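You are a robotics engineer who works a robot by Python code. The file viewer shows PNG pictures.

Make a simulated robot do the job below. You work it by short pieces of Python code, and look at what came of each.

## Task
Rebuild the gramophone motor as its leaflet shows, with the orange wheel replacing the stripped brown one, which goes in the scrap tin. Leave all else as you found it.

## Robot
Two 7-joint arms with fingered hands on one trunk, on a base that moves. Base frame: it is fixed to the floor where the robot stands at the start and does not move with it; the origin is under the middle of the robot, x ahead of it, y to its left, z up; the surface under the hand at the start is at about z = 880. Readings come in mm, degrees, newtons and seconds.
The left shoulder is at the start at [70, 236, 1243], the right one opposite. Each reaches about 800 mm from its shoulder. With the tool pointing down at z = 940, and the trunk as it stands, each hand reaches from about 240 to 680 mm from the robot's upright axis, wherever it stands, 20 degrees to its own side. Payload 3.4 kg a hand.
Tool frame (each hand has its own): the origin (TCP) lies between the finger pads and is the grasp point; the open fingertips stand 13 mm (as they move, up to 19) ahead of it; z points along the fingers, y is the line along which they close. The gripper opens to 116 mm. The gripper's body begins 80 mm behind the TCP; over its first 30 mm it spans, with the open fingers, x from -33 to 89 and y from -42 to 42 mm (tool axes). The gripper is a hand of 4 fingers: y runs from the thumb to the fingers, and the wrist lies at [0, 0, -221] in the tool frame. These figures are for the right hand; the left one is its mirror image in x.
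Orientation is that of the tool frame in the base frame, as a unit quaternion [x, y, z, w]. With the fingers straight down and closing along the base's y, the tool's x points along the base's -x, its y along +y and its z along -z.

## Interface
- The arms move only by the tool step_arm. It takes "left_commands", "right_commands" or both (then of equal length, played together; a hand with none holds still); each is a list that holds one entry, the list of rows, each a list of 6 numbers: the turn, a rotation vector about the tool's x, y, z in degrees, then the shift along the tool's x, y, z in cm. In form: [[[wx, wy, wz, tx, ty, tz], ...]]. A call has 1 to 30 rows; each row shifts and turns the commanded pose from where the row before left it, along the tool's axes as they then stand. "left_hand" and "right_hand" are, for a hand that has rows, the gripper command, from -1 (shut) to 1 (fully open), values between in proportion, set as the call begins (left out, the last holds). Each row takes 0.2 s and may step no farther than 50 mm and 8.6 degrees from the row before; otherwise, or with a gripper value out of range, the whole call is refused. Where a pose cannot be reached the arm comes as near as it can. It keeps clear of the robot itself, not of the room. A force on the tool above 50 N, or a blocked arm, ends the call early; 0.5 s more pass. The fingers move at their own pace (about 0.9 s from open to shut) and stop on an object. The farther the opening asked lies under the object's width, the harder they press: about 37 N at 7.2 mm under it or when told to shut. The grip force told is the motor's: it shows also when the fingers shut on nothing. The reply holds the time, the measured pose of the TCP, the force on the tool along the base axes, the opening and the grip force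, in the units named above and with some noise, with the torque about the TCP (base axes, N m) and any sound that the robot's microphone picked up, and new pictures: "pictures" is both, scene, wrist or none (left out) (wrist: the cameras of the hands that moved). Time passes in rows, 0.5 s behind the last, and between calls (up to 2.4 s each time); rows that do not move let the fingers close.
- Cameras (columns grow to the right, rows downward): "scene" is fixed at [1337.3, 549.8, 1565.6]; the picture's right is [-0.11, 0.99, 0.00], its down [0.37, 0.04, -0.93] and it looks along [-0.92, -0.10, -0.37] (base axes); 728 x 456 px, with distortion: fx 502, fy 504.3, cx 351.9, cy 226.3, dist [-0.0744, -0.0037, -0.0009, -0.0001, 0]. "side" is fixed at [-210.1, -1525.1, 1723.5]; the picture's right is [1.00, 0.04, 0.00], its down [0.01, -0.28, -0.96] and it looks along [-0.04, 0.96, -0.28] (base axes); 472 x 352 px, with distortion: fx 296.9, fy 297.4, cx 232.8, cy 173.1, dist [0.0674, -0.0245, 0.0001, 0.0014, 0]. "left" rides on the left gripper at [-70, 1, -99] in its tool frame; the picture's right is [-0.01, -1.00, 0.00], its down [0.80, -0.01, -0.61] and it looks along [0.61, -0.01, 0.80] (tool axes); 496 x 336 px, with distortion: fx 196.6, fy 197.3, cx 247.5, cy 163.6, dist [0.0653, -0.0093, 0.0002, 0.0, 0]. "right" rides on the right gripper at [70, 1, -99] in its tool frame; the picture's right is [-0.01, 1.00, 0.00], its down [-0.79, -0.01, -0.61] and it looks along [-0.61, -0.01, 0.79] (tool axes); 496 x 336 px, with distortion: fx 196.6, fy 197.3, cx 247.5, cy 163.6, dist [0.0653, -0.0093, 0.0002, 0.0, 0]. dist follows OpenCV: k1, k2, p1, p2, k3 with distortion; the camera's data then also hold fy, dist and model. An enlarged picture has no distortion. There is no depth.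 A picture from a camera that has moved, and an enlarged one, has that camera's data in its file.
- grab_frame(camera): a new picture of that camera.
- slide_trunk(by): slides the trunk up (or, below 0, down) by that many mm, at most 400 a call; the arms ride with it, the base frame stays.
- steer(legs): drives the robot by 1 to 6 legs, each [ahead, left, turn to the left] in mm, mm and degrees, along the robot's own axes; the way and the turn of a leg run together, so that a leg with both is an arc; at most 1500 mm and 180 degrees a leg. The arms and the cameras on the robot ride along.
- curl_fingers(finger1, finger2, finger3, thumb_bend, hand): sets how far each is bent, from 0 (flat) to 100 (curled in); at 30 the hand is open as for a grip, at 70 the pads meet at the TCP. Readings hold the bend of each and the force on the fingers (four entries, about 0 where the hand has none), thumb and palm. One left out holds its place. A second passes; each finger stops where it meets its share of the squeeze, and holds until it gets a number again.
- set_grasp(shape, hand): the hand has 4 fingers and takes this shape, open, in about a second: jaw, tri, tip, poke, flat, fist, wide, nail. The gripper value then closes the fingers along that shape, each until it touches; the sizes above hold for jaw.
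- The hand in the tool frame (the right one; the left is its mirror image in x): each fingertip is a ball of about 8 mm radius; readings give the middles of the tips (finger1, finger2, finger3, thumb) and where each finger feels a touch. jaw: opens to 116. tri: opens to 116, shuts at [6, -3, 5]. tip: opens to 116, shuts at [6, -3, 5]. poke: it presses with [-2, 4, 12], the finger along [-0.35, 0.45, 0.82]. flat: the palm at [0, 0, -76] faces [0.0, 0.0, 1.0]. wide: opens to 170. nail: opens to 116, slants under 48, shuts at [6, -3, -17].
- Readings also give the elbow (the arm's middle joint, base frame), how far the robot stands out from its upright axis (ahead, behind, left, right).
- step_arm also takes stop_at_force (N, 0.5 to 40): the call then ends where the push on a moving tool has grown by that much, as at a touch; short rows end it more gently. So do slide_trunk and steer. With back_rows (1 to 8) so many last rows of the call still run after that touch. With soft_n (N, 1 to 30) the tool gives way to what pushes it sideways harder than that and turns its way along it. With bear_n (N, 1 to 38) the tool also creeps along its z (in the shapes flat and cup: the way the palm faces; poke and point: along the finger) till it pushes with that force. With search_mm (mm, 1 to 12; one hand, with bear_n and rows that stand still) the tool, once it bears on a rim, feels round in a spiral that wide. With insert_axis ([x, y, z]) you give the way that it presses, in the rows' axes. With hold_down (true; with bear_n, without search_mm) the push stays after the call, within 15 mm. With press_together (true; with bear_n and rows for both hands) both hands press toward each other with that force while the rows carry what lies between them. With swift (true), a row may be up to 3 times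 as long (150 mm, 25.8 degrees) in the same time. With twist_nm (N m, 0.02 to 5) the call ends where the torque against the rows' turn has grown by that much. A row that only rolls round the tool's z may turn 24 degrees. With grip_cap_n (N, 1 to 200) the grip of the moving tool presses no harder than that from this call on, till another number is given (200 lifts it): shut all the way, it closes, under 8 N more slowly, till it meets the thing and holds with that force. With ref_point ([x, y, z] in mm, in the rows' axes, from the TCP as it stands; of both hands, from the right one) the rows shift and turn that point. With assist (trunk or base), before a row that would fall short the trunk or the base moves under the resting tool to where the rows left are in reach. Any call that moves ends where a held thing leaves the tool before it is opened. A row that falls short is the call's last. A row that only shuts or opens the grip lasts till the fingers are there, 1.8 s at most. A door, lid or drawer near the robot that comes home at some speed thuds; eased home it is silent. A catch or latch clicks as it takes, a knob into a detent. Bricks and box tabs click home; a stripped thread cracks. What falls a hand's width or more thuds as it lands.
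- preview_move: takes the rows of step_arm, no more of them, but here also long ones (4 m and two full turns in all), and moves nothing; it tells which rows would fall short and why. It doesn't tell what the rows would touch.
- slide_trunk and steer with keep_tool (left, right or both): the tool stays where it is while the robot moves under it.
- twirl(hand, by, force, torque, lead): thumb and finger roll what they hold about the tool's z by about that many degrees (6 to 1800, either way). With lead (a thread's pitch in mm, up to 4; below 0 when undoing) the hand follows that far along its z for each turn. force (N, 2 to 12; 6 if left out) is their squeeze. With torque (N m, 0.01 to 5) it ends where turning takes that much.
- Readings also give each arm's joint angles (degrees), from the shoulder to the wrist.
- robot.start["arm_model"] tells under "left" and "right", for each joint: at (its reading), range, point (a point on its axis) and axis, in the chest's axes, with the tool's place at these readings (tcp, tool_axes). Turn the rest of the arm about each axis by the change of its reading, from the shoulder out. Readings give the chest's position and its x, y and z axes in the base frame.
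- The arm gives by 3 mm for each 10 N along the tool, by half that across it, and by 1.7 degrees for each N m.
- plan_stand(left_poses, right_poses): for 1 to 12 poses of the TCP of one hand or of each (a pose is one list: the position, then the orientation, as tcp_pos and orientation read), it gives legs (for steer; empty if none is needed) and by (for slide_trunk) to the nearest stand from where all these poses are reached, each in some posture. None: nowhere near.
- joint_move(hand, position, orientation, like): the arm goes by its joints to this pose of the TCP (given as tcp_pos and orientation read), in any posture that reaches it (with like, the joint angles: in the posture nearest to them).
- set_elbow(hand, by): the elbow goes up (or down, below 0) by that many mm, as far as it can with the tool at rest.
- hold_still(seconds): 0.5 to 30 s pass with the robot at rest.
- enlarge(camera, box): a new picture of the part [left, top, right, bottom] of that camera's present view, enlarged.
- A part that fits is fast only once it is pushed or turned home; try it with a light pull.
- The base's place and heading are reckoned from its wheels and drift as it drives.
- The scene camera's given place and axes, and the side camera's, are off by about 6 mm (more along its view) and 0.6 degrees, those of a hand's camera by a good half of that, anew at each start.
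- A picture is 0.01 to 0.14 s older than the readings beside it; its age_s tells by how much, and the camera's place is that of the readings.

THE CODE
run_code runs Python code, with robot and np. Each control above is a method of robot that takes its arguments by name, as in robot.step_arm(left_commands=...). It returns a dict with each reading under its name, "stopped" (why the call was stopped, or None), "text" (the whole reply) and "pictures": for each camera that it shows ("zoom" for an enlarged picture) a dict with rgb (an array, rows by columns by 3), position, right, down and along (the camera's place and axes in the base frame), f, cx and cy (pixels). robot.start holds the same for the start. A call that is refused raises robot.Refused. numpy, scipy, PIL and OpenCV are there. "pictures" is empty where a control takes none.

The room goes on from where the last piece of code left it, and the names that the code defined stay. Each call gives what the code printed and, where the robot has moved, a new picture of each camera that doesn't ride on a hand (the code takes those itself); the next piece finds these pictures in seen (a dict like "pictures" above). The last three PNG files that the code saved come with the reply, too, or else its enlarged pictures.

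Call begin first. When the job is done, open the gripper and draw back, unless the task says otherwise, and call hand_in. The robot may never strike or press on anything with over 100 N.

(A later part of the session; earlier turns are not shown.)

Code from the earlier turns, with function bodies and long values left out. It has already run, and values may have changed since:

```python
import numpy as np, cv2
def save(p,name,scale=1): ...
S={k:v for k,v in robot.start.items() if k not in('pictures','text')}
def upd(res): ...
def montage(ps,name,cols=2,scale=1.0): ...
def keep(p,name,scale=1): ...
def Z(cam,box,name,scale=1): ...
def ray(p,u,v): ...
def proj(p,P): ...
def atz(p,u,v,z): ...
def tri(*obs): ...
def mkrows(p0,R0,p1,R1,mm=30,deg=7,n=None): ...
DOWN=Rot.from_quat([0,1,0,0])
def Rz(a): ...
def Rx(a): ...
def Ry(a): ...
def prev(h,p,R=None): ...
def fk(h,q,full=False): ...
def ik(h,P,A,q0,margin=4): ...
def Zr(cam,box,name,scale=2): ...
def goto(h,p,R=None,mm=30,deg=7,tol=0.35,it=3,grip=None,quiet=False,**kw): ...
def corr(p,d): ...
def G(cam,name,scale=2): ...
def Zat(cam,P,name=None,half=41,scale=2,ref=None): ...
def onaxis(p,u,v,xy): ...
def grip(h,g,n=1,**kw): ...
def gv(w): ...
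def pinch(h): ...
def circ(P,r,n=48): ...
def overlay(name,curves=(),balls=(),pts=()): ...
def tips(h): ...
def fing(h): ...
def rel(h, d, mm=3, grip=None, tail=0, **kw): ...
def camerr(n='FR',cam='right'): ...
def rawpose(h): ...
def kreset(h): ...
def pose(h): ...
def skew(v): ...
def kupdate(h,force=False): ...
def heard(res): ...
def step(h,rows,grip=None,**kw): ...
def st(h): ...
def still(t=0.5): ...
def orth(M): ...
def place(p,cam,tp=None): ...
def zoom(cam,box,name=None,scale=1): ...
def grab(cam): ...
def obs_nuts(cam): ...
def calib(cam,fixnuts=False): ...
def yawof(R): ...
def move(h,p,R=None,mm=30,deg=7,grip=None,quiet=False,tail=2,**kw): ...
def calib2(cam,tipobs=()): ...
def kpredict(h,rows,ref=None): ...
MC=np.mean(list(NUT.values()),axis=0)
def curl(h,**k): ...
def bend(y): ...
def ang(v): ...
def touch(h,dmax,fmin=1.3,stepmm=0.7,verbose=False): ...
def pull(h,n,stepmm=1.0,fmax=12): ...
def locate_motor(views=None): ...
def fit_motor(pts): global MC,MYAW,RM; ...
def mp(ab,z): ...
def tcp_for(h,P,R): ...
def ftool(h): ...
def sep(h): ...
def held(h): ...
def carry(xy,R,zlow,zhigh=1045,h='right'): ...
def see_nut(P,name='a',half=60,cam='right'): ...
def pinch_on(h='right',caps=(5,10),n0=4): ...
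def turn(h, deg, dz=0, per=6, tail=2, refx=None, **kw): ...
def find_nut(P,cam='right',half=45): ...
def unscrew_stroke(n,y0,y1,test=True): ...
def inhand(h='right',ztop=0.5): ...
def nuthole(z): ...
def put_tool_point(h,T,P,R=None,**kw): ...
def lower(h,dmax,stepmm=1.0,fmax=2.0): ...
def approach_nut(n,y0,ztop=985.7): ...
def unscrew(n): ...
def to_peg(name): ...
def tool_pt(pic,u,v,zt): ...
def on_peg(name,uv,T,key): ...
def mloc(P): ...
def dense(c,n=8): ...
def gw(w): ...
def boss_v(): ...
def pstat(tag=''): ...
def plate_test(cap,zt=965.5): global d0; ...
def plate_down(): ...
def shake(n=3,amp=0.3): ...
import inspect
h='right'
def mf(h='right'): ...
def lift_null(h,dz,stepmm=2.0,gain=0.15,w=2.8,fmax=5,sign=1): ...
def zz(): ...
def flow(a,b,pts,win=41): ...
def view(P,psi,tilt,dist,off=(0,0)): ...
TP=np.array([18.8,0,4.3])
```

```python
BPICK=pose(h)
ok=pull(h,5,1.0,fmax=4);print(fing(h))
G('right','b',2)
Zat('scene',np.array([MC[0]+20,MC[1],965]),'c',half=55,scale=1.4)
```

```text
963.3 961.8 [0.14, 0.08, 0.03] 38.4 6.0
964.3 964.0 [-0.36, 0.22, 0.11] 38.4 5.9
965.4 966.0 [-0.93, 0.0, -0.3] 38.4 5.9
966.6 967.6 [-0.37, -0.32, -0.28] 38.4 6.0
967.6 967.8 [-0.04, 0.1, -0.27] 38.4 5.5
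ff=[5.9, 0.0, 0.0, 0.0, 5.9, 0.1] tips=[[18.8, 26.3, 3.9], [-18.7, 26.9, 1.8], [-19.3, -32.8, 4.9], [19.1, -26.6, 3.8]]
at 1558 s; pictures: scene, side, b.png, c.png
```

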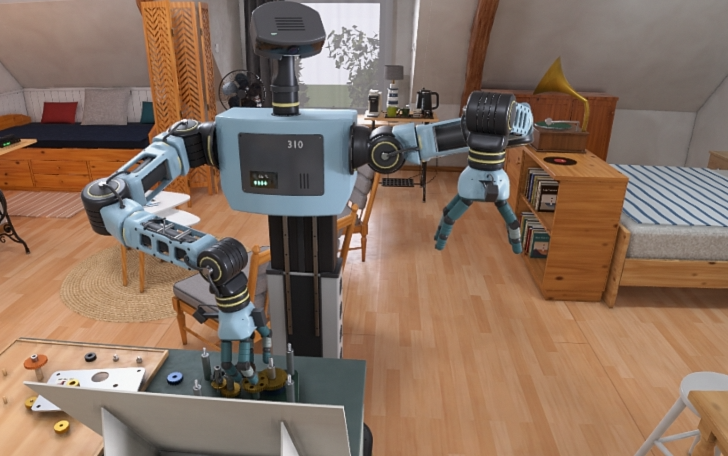

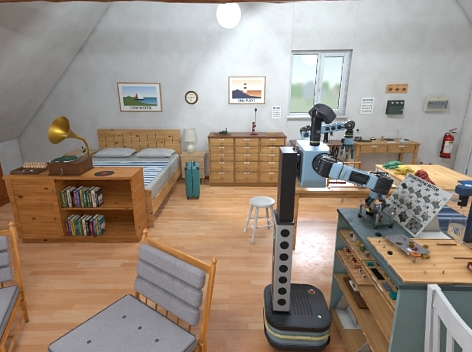

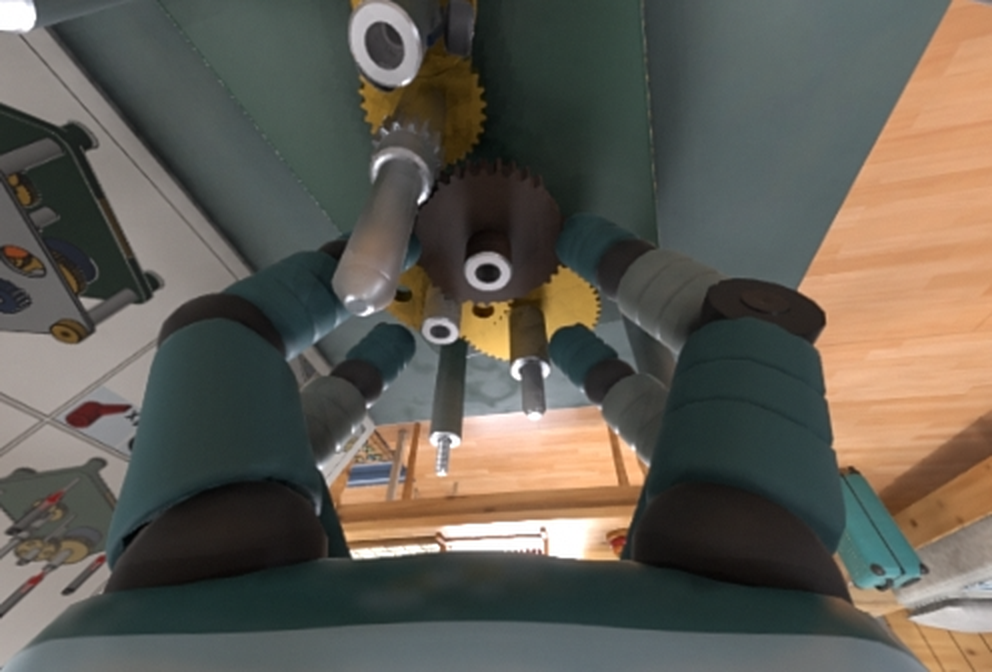

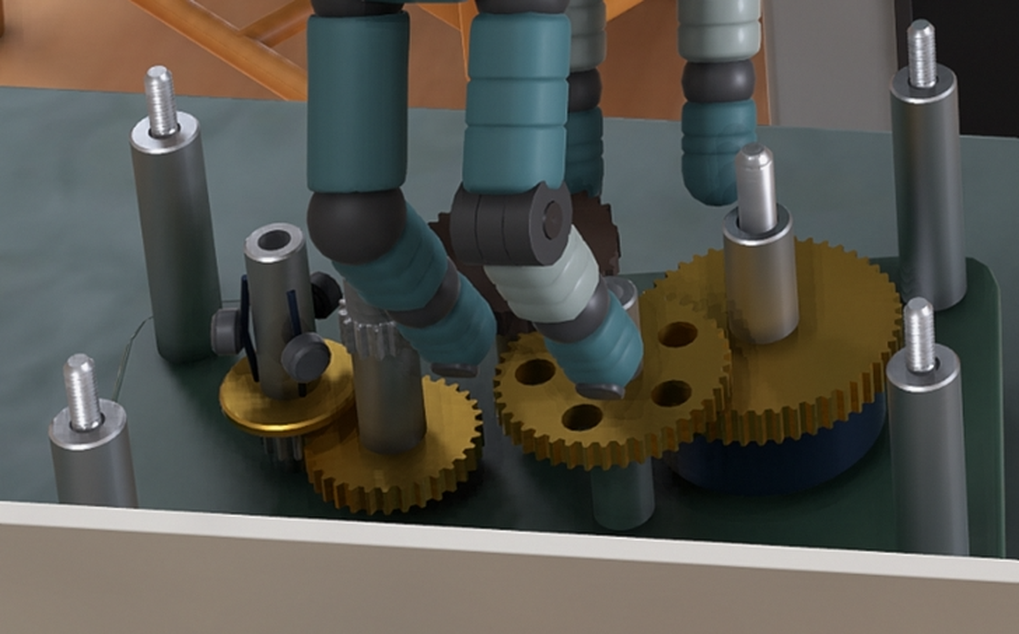

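```python
ok=lift_null(h,52,4.0,gain=0.2,w=0.3,fmax=2)
G('right','a',2)
if ok:
    rel(h,[0,0,25],mm=3,tail=3);print(st(h),fing(h))
G('right','b',2)
Zat('scene',np.array([MC[0]+20,MC[1],985]),'c',half=65,scale=1.4)
```

```text
[589.8 281.5 971.4] [-0.18  0.35 -0.67] [0.0, 0.03, 0.03] 38.4 [6.0, 0.1, 0.1, 0.1, 5.7, 0.0]
[589.6 281.6 975.5] [-0.19  0.27 -0.37] [-0.02, 0.01, 0.01] 38.4 [5.9, 0.0, 0.0, 0.0, 5.9, 0.1]
[589.5 281.7 979.6] [-0.29 -0.13 -0.43] [0.0, -0.02, -0.01] 38.4 [5.9, 0.0, 0.1, 0.0, 6.0, 0.1]
[589.5 281.9 983.6] [ 0.08 -0.27 -0.4 ] [0.03, -0.01, -0.01] 38.4 [6.0, 0.0, 0.0, 0.1, 5.9, 0.0]
[589.5 281.9 987.7] [-0.27 -0.26 -0.47] [0.02, 0.01, -0.02] 38.4 [5.9, 0.1, 0.1, 0.1, 5.9, 0.0]
[589.5 281.9 991.8] [ 0.17  0.15 -0.29] [0.0, 0.03, 0.05] 38.4 [5.8, 0.0, 0.0, 0.0, 6.0, 0.0]
[589.5 282.  996.1] [-0.23  0.14 -0.36] [-0.01, 0.01, 0.0] 38.4 [6.0, 0.0, 0.0, 0.0, 5.7, 0.0]
[ 589.7  282.2 1000.2] [-0.54 -0.19 -0.49] [0.03, 0.0, -0.03] 38.4 [5.9, 0.1, 0.0, 0.0, 5.6, 0.0]
[ 589.7  282.3 1004.2] [-0.35  0.05 -0.16] [0.02, 0.01, 0.01] 38.4 [5.9, 0.1, 0.1, 0.1, 5.9, 0.0]
[ 589.7  282.4 1008.3] [-0.05  0.01 -0.6 ] [0.01, 0.02, 0.03] 38.4 [6.0, 0.1, 0.0, 0.0, 5.9, 0.0]
[ 589.6  282.7 1012.1] [ 0.06  0.23 -0.38] [0.02, 0.02, -0.04] 38.4 [5.9, 0.1, 0.0, 0.0, 5.9, 0.0]
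[ 589.6  282.8 1016.3] [-0.19 -0.05 -0.4 ] [-0.01, -0.06, 0.04] 38.4 [6.0, 0.0, 0.0, 0.0, 5.9, 0.0]
[ 589.6  283.  1020.4] [ 0.09 -0.02 -0.22] [0.03, 0.0, -0.01] 38.4 [5.9, 0.0, 0.0, 0.1, 5.9, 0.0]
right p=[ 589.29  282.99 1045.38] (raw-[-1.49 -0.09  0.12]) ypr=[82.3  -9.84 -0.05] F=[0.19, -0.02, -0.99] M=[0.02, -0.05, 0.0] w=38.4 gf=5.7 ff=[5.9, 0.0, 0.0, 0.0, 6.0, 0.1] tips=[[18.8, 26.3, 3.9], [-18.7, 26.9, 1.8], [-19.3, -32.8, 4.9], [19.1, -26.6, 3.8]]
at 1580 s; pictures: scene, side, a.png, b.png, c.png
```

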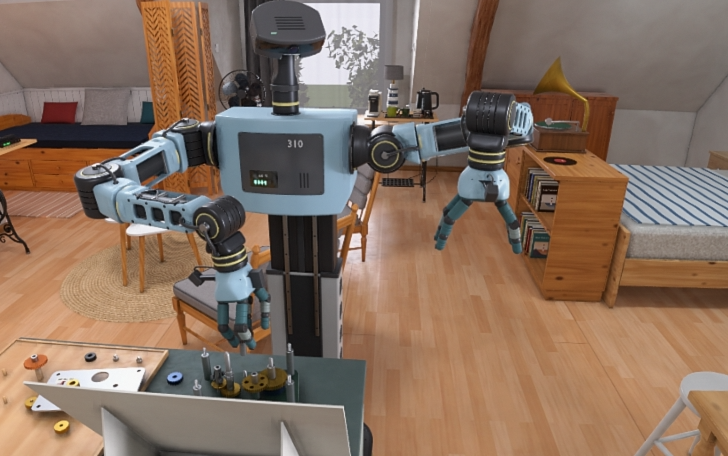

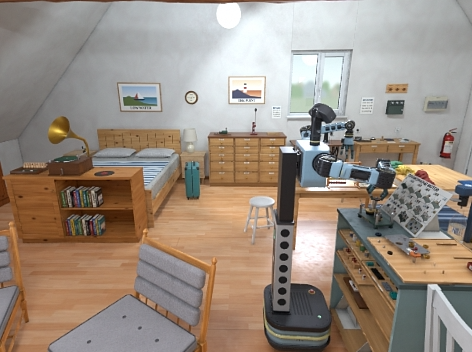

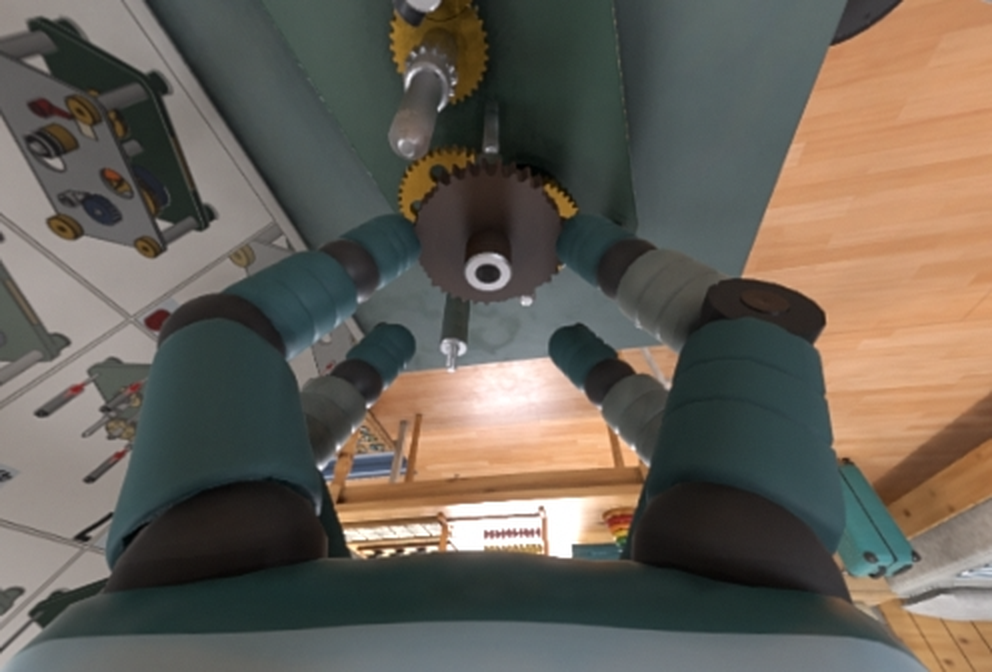

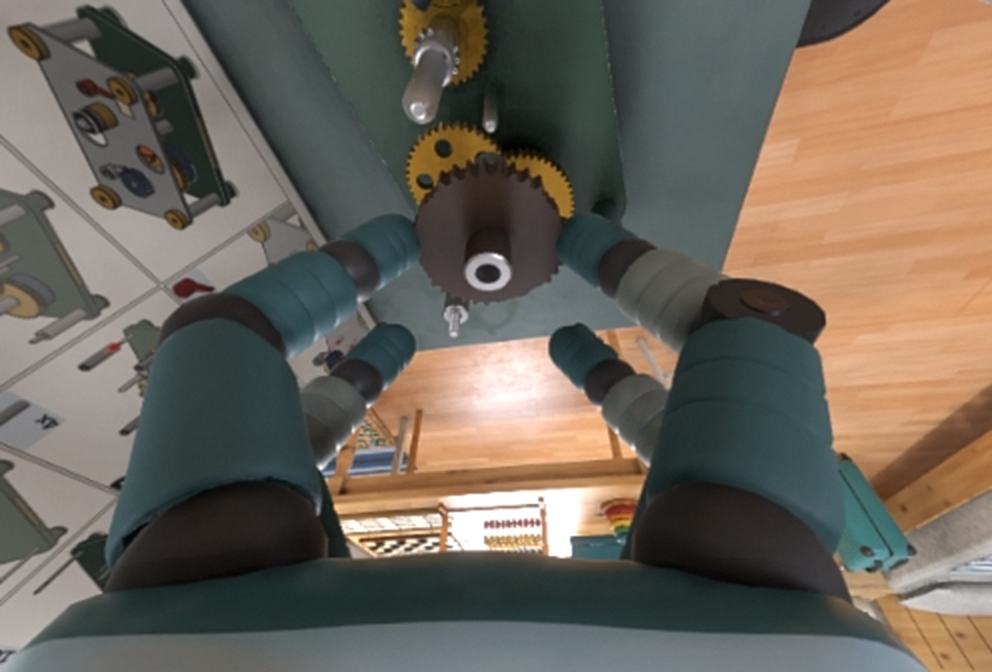

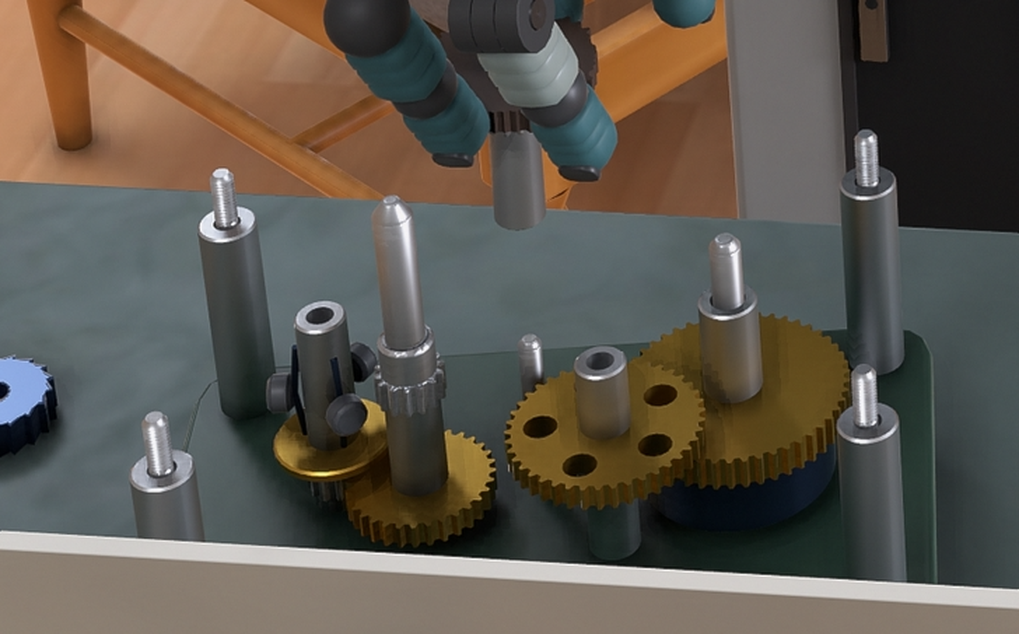

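```python
Zat('right',mp([-7,-3],945),'pin1',half=40,scale=2)
res=rel(h,[0,0,30],mm=4,tail=0)
R1=Rz(-20)*Ry(-10)*DOWN
res=move(h,[620,40,1075],Rz(20)*Ry(-10)*DOWN,mm=12,deg=3,tail=0,quiet=True);assert not res['stopped']
res=move(h,[660,-150,1050],Rz(-20)*Ry(-20)*DOWN,mm=12,deg=3,tail=3);print(fing(h))
for pit in (50,58):
    R=Rz(-22)*Ry(-pit)*DOWN
    print(pit,prev(h,np.array([858,-253,922])-R.apply(TP),R))
G('right','a',2)
```

```text
right p=[ 658.79 -151.04 1048.59] (raw-[-0.29 -0.26 -0.29]) ypr=[-20.05 -20.05   0.12] F=[-0.24, -0.25, -0.53] M=[-0.03, 0.01, -0.03] w=37.9 gf=6.0
ff=[5.8, 0.0, 0.1, 0.1, 5.7, 0.0] tips=[[18.8, 26.3, 3.9], [-18.7, 26.9, 1.8], [-19.3, -32.8, 4.9], [19.1, -26.6, 3.8]]
50 right hand would fall short: row 3 (row 3: the arm is stretched; short by 19.0 mm and 2.0 degrees; the last pose is in reach with the trunk moved by -50.0 mm; with assist the robot looks for a place from which the rows are in reach)
right fingertips at the last pose, as now bent (base frame): [[867.0, -227.0, 922.0], [889.0, -235.0, 953.0], [868.0, -291.0, 951.0], [848.0, -276.0, 922.0]]
58 right hand would fall short: row 3 (row 3: the arm is stretched; short by 8.0 mm and 1.0 degrees; the last pose is in reach with the trunk moved by -50.0 mm; with assist the robot looks for a place from which the rows are in reach)
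right fingertips at the last pose, as now bent (base frame): [[867.0, -227.0, 922.0], [885.0, -233.0, 955.0], [864.0, -290.0, 954.0], [847.0, -276.0, 922.0]]
at 1592 s; pictures: scene, side, pin1.png, a.png
```

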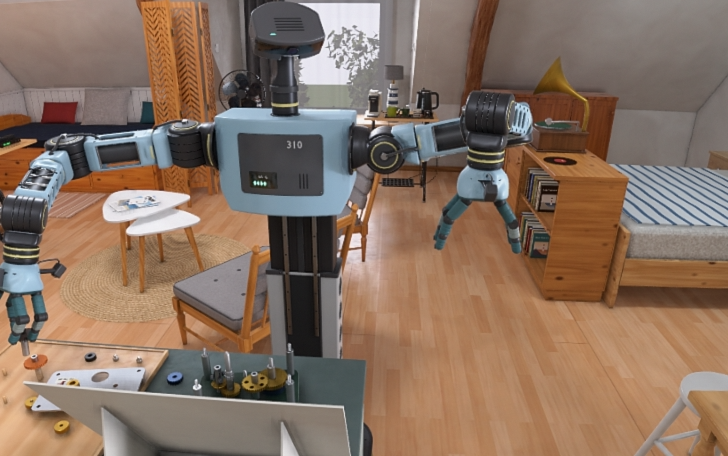

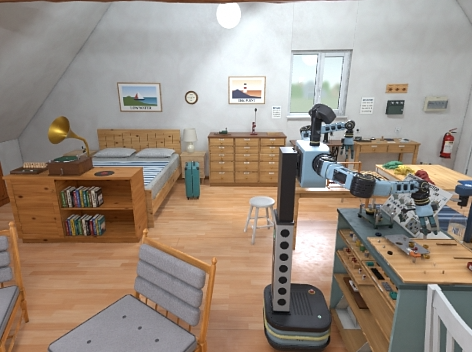

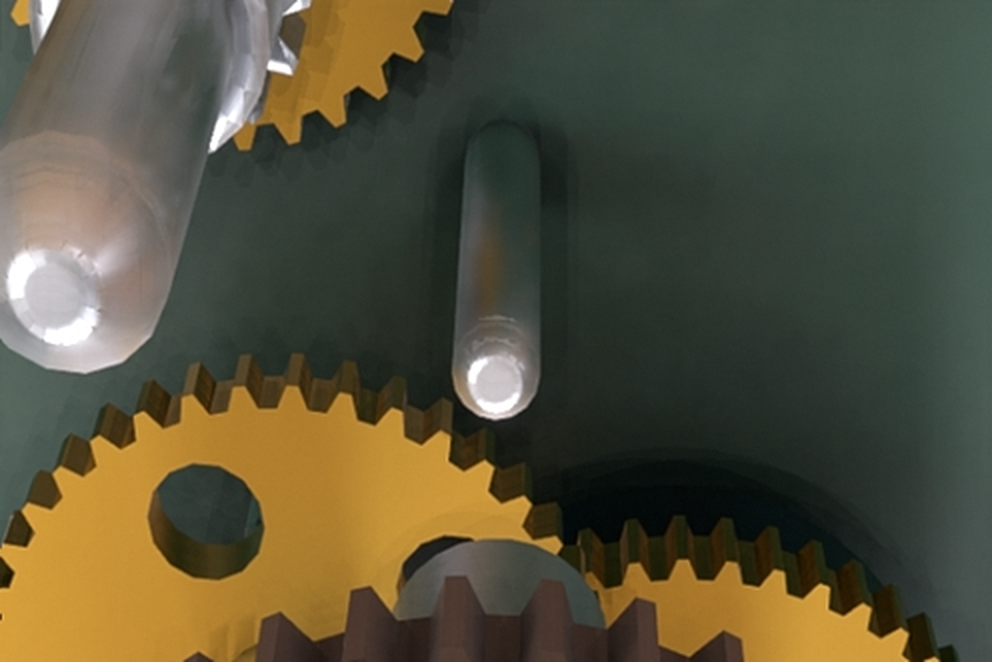

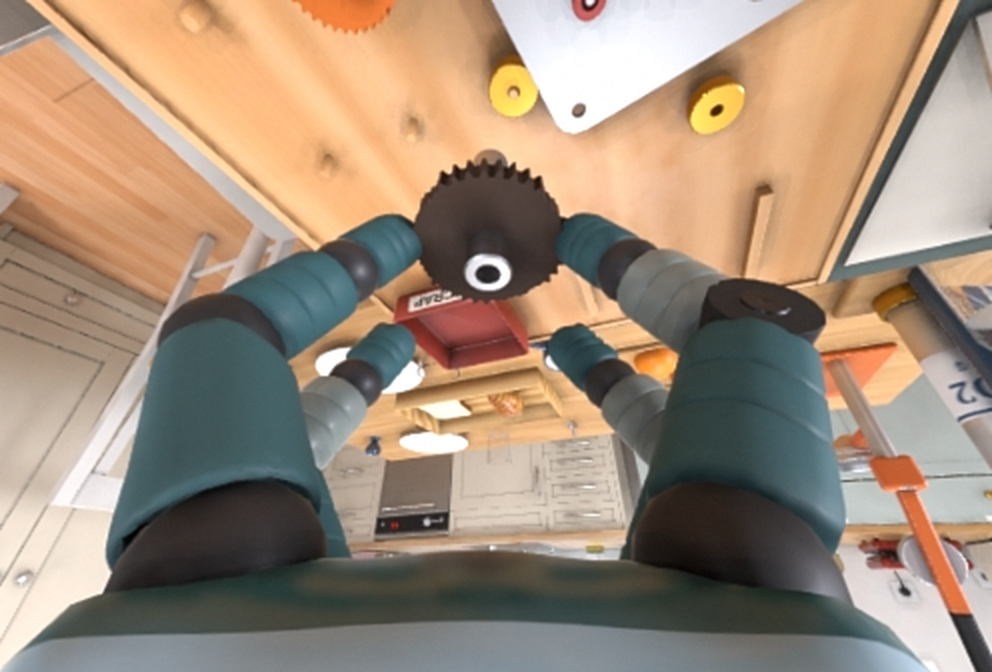

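```python
res=upd(robot.slide_trunk(by=-80,keep_tool='right'));print(res['stopped'],S['chest position']);still(0.5);kreset(h);print(st(h),fing(h))
RT=Rz(-20)*Ry(-52)*DOWN
print(prev(h,np.array([856,-255,985])-RT.apply(TP),RT))
res=put_tool_point(h,TP,[856,-255,985],RT,mm=10,deg=2.5,tail=3);print(fing(h))
print(prev(h,np.array([854,-255,916])-RT.apply(TP),RT))
G('right','a',2)
Zat('side',np.array([850,-255,945]),'c',half=36,scale=2)
```

```text
None [136.4, 268.4, 1223.6]
right p=[ 659.  -150.  1048.4] (raw-[0. 0. 0.]) ypr=[-20.04 -20.06   0.27] F=[0.24, 0.17, -0.58] M=[0.0, -0.04, 0.01] w=37.9 gf=5.5 ff=[5.9, 0.0, 0.1, 0.1, 5.8, 0.1] tips=[[18.8, 26.3, 3.9], [-18.7, 26.9, 1.8], [-19.3, -32.8, 4.9], [19.1, -26.6, 3.8]]
every row is in reach
right fingertips at the last pose, as now bent (base frame): [[864.0, -230.0, 984.0], [885.0, -237.0, 1015.0], [866.0, -294.0, 1014.0], [846.0, -280.0, 984.0]]
right p=[ 864.36 -257.46 1001.36] (raw-[ 0.14  0.06 -0.06]) ypr=[-19.88 -51.79  -0.15] F=[0.51, -0.31, -0.22] M=[0.01, -0.01, 0.04] w=37.9 gf=5.7
ff=[5.7, 0.1, 0.0, 0.0, 5.8, 0.0] tips=[[18.8, 26.3, 3.9], [-18.7, 26.9, 1.8], [-19.3, -32.8, 4.9], [19.1, -26.6, 3.8]]
every row is in reach
right fingertips at the last pose, as now bent (base frame): [[862.0, -230.0, 917.0], [883.0, -237.0, 948.0], [864.0, -294.0, 946.0], [844.0, -280.0, 916.0]]
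at 1599 s; pictures: scene, side, a.png, c.png
```

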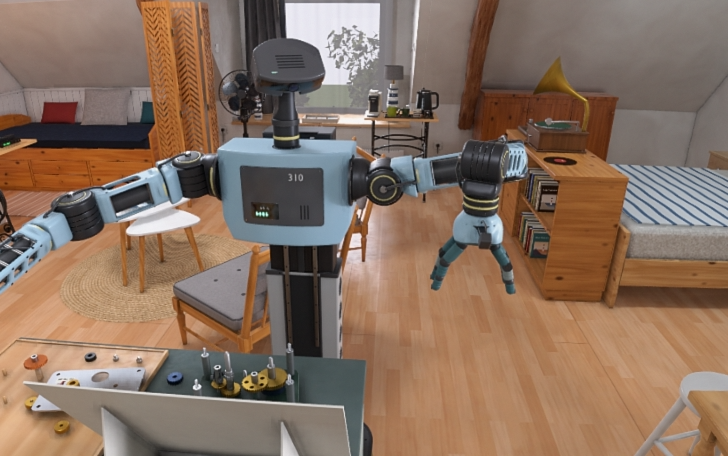

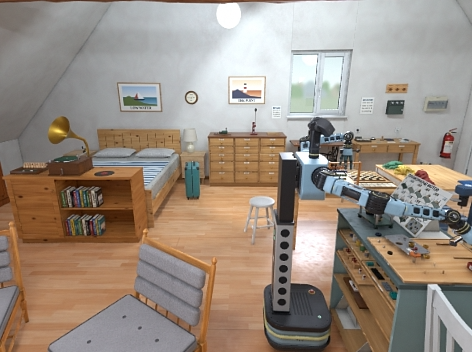

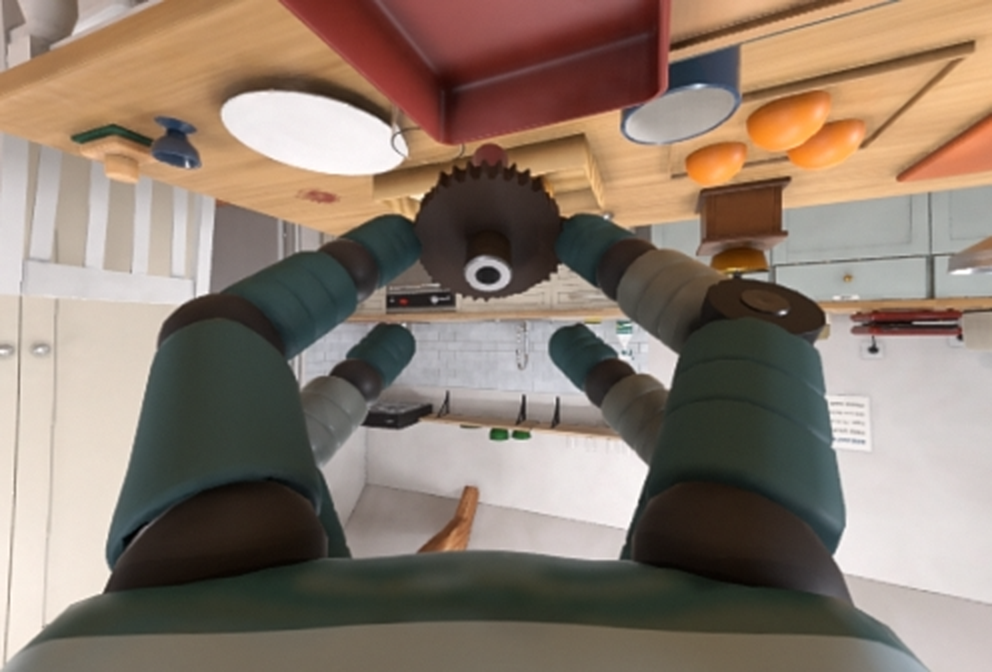

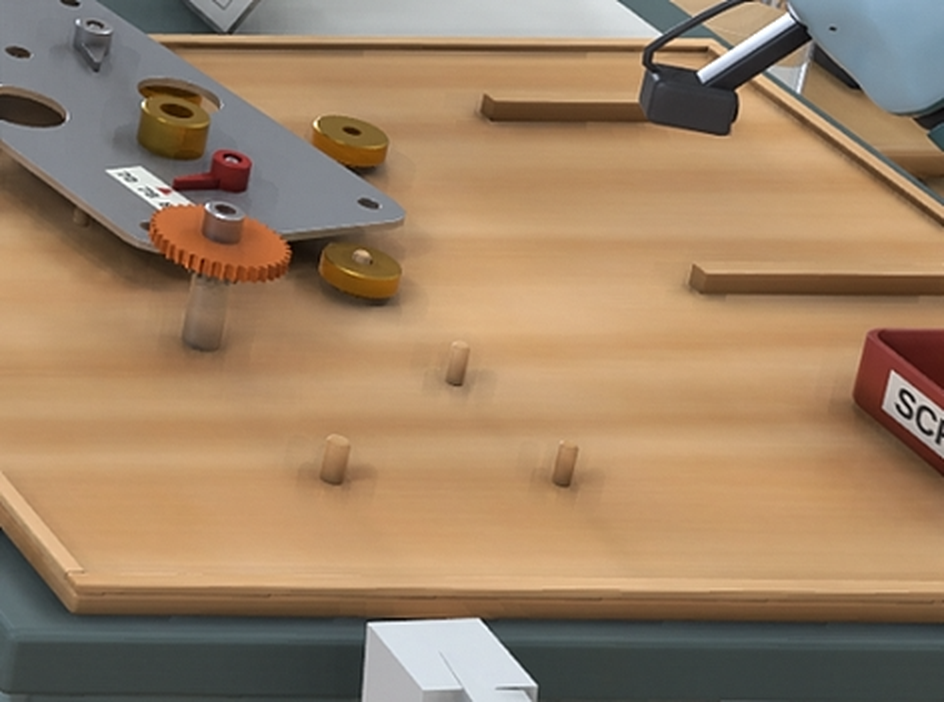

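```python
res=put_tool_point(h,TP,[855,-256,936],RT,mm=5,tail=3,stop_at_force=3)
G('right','a',2)
f=lower(h,19,2.0,fmax=2.0)
print(pose(h)[0]+pose(h)[1].apply(TP),fing(h))
G('right','b',2)
```

```text
right p=[ 863.27 -259.22  952.97] (raw-[ 0.53 -0.38 -0.47]) ypr=[-19.99 -52.02  -0.01] F=[-0.1, 0.13, -0.26] M=[-0.02, 0.01, -0.04] w=37.9 gf=6.0
(np.float64(951.2), [0.1, 0.2, -0.6])
(np.float64(949.3), [-0.0, 0.1, -0.1])
(np.float64(947.3), [0.1, 0.2, -0.1])
(np.float64(945.2), [-0.0, 0.1, -0.1])
(np.float64(943.2), [-0.4, -0.1, -0.2])
(np.float64(941.3), [0.0, 0.2, -0.5])
(np.float64(939.3), [-0.0, 0.0, 0.2])
(np.float64(937.5), [-0.2, 0.1, -0.0])
(np.float64(935.6), [-0.1, 0.1, 0.1])
(np.float64(933.9), [-0.2, -0.1, 0.2])
[ 855.14 -256.42  916.45] ff=[5.9, 0.1, 0.0, 0.1, 5.9, 0.1] tips=[[18.8, 26.3, 3.9], [-18.7, 26.9, 1.8], [-19.3, -32.8, 4.9], [19.1, -26.6, 3.8]]
at 1611 s; pictures: scene, side, a.png, b.png
```

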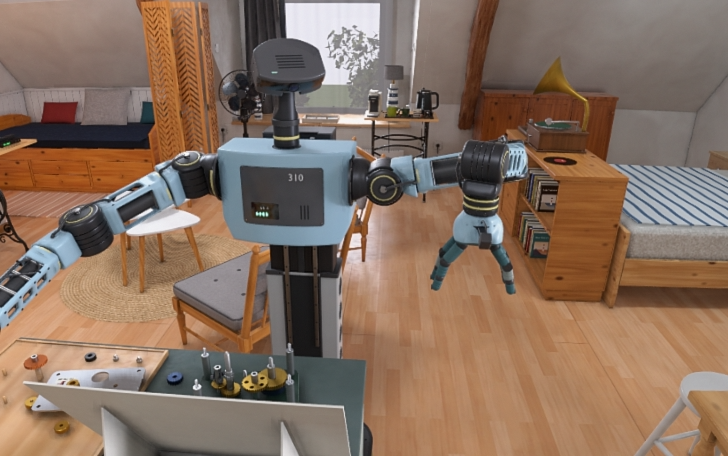

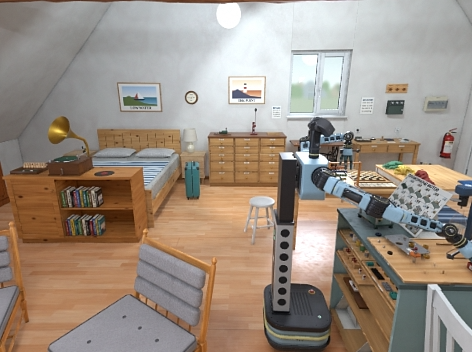

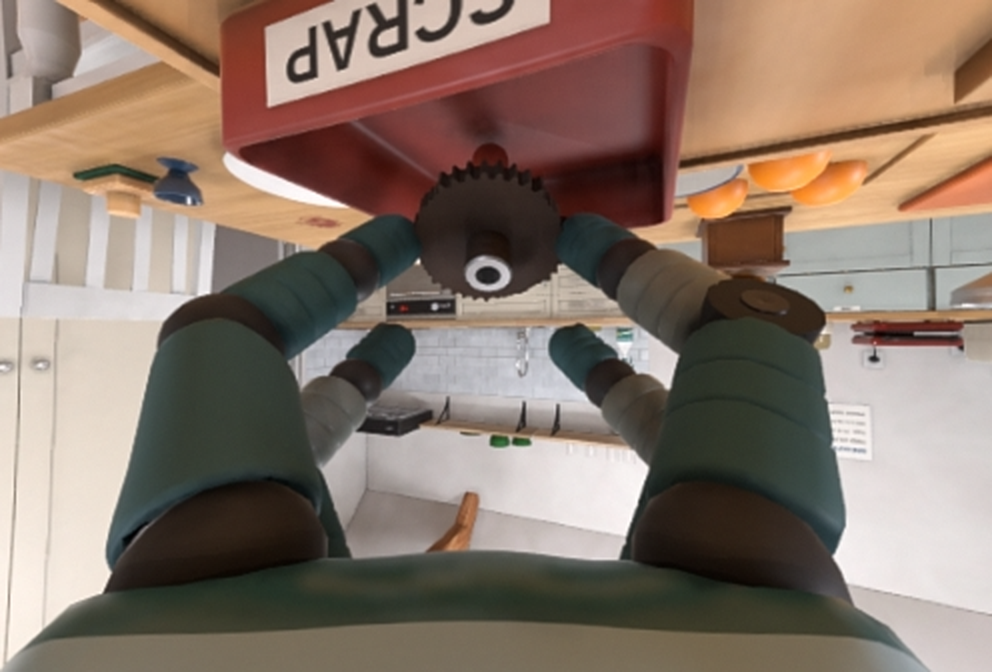

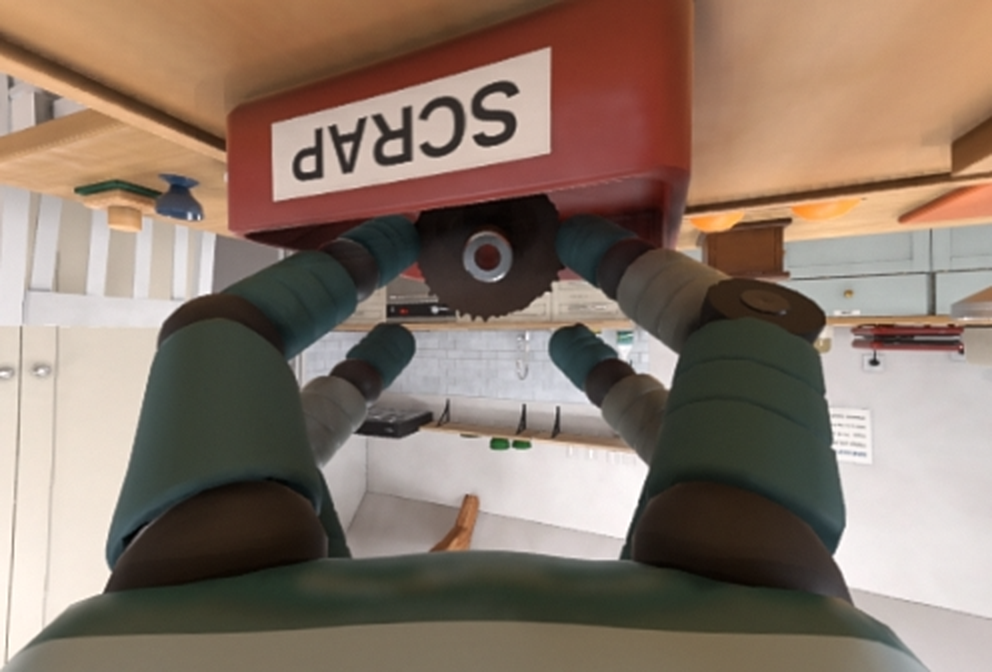

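```python
f=lower(h,2,1.0,fmax=1.2)
grip(h,gv(51),4);print(st(h),fing(h))
rel(h,[0,0,50],mm=5,tail=2)
move(h,[740,-210,1040],Rz(-20)*Ry(-15)*DOWN,mm=15,tail=3)
G('right','a',2)
Zat('right',[869,-257,900],'tin2',half=70,scale=2)
```

```text
(np.float64(933.0), [-0.0, -0.2, 0.1])
(np.float64(932.0), [0.3, 0.0, 0.0])
(np.float64(931.9), [0.4, 0.2, -0.1])
right p=[ 862.61 -259.01  932.05] (raw-[-1.31  0.61  0.75]) ypr=[-20.11 -51.99   0.09] F=[0.34, -0.51, 0.69] M=[0.03, 0.0, 0.01] w=51.1 gf=0.1 ff=[0.9, 0.1, 0.0, 0.0, 0.0, 0.1] tips=[[19.2, 34.2, 3.8], [-19.7, 32.1, 3.4], [-19.3, -32.8, 4.9], [19.7, -32.9, 3.8]]
right p=[ 739.66 -210.   1040.54] (raw-[-0.16 -0.    0.26]) ypr=[-20.03 -15.     0.03] F=[-0.23, 0.04, 0.1] M=[0.02, 0.02, -0.03] w=51.2 gf=0.1
at 1622 s; pictures: scene, side, a.png, tin2.png
```

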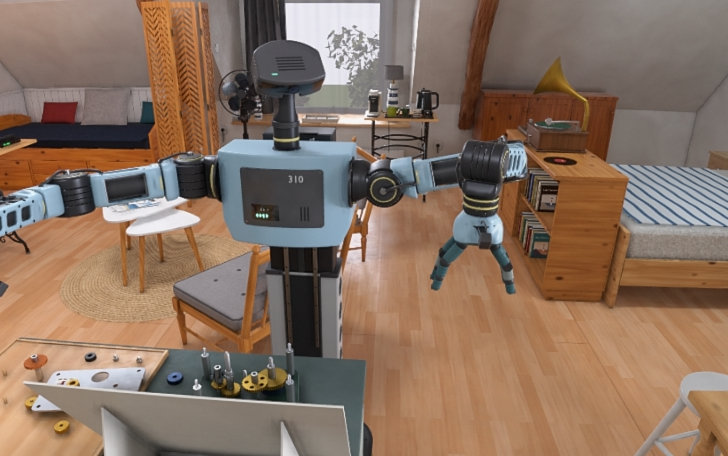

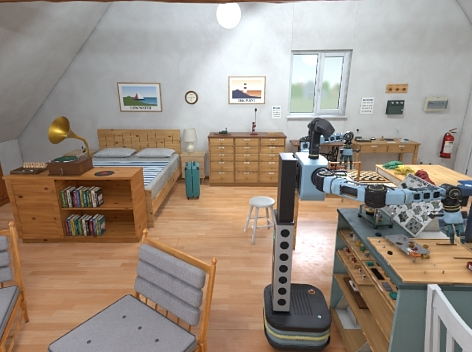

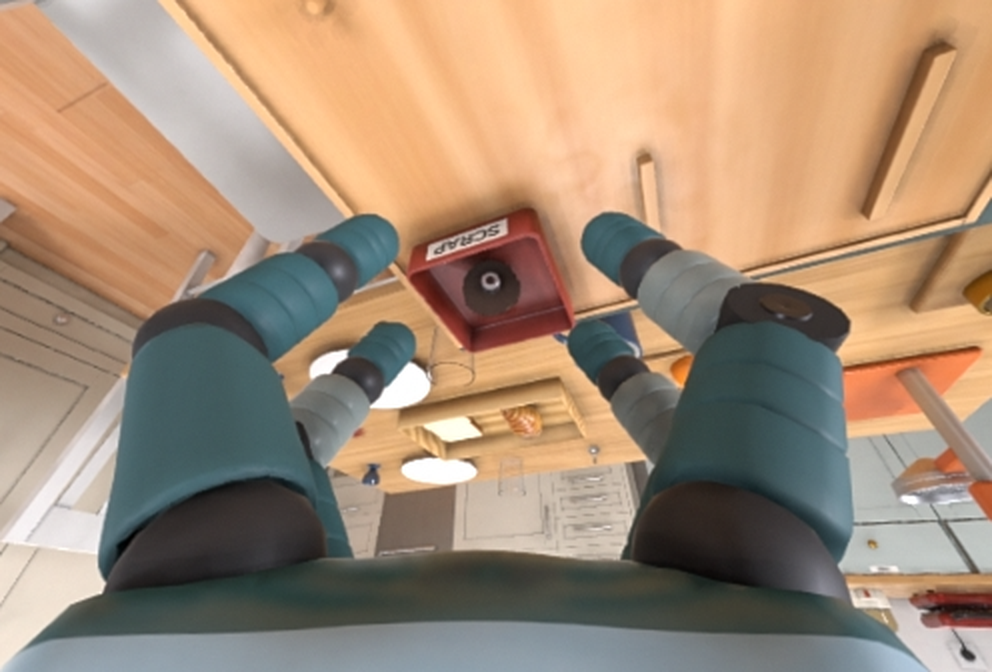

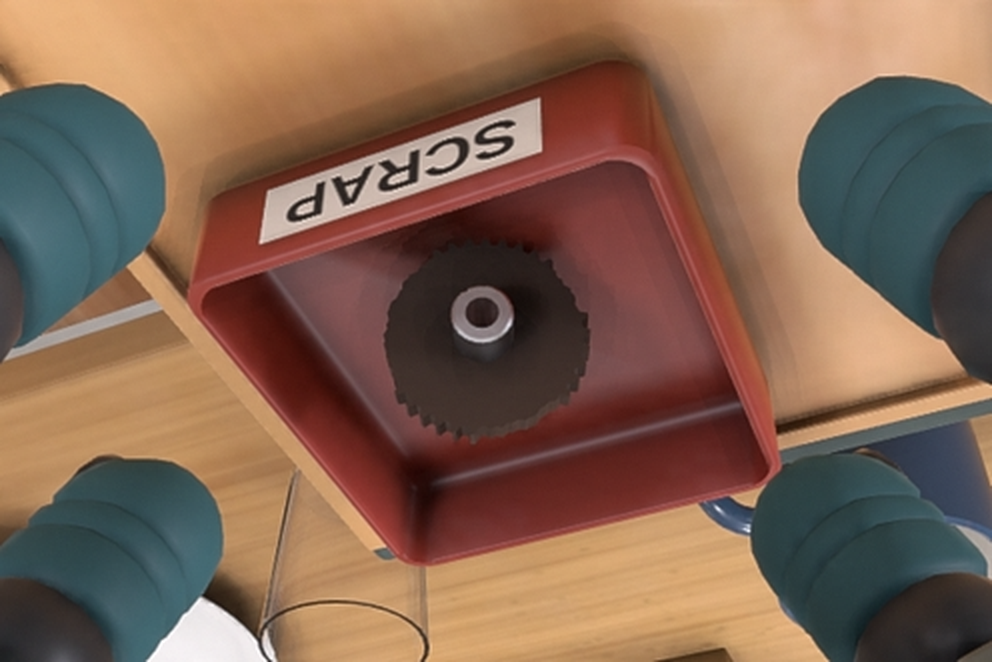

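```python
RO=Rz(0)*Ry(-14)*DOWN
move(h,[600,-185,1040],RO,mm=20,tail=1,quiet=True,grip=gv(54))
res=upd(robot.slide_trunk(by=80,keep_tool='right'));print(res['stopped'],S['chest position']);still(0.5);kreset(h);still(0.5);
put_tool_point(h,TP,[597,-185,975],RO,mm=8,tail=4)
for i in range(3): step(h,[[0]*6]*2)
print(st(h))
G('right','a',2)
Zat('right',[597,-185,935],'o3',half=55,scale=2)
```

```text
None [135.8, 268.4, 1303.1]
right p=[ 613.92 -184.76  984.74] (raw-[-0.22  0.16  0.76]) ypr=[  0.   -14.     0.03] F=[0.09, -0.03, -0.18] M=[-0.02, -0.02, 0.0] w=53.9 gf=0.0
right p=[ 613.92 -184.76  984.74] (raw-[-0.12  0.16  0.86]) ypr=[  0.   -14.     0.03] F=[-0.42, -0.22, 0.26] M=[0.02, 0.0, -0.02] w=53.9 gf=0.1
at 1631 s; pictures: scene, side, a.png, o3.png
```

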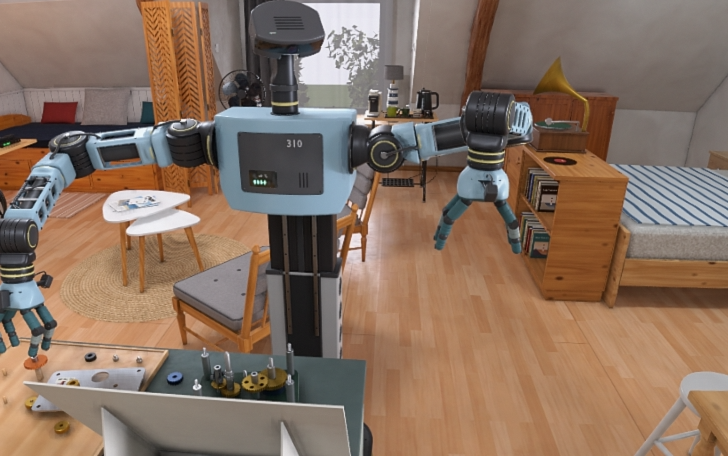

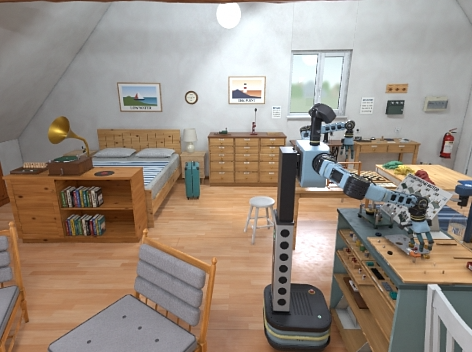

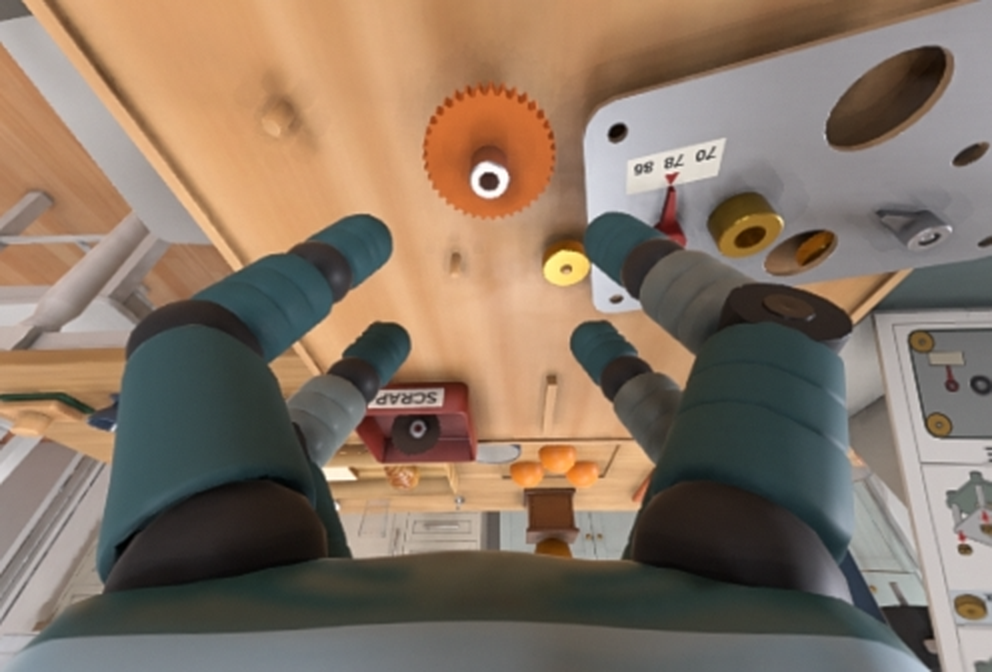

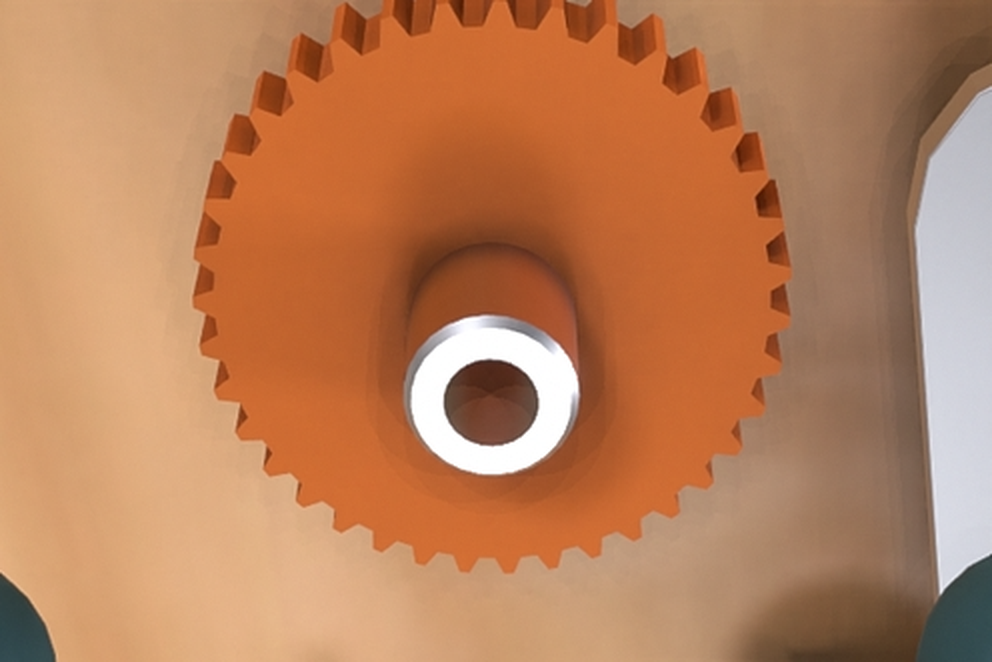

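```python
O3=atz('o3',491,402,946.2);print(O3,tri(('o1',507,493),('o2',516,377),('o3',491,402)))
put_tool_point(h,TP,[O3[0],O3[1],932.0],RO,mm=4,tail=4,stop_at_force=3)
step(h,[[0]*6]*2)
Zat('right',[597,-185,932],'o4',half=60,scale=2)
G('right','a',2)
```

```text
[ 596.69 -185.01  946.2 ] (array([ 597.44, -185.11,  945.15]), [0.65, 0.57, 0.12])
right p=[ 614.39 -184.4   940.29] (raw-[ 0.51  0.6  -0.59]) ypr=[ -0.02 -14.1    0.13] F=[0.08, 0.01, -0.29] M=[-0.02, 0.01, -0.02] w=53.9 gf=0.1
at 1635 s; pictures: scene, side, o4.png, a.png
```

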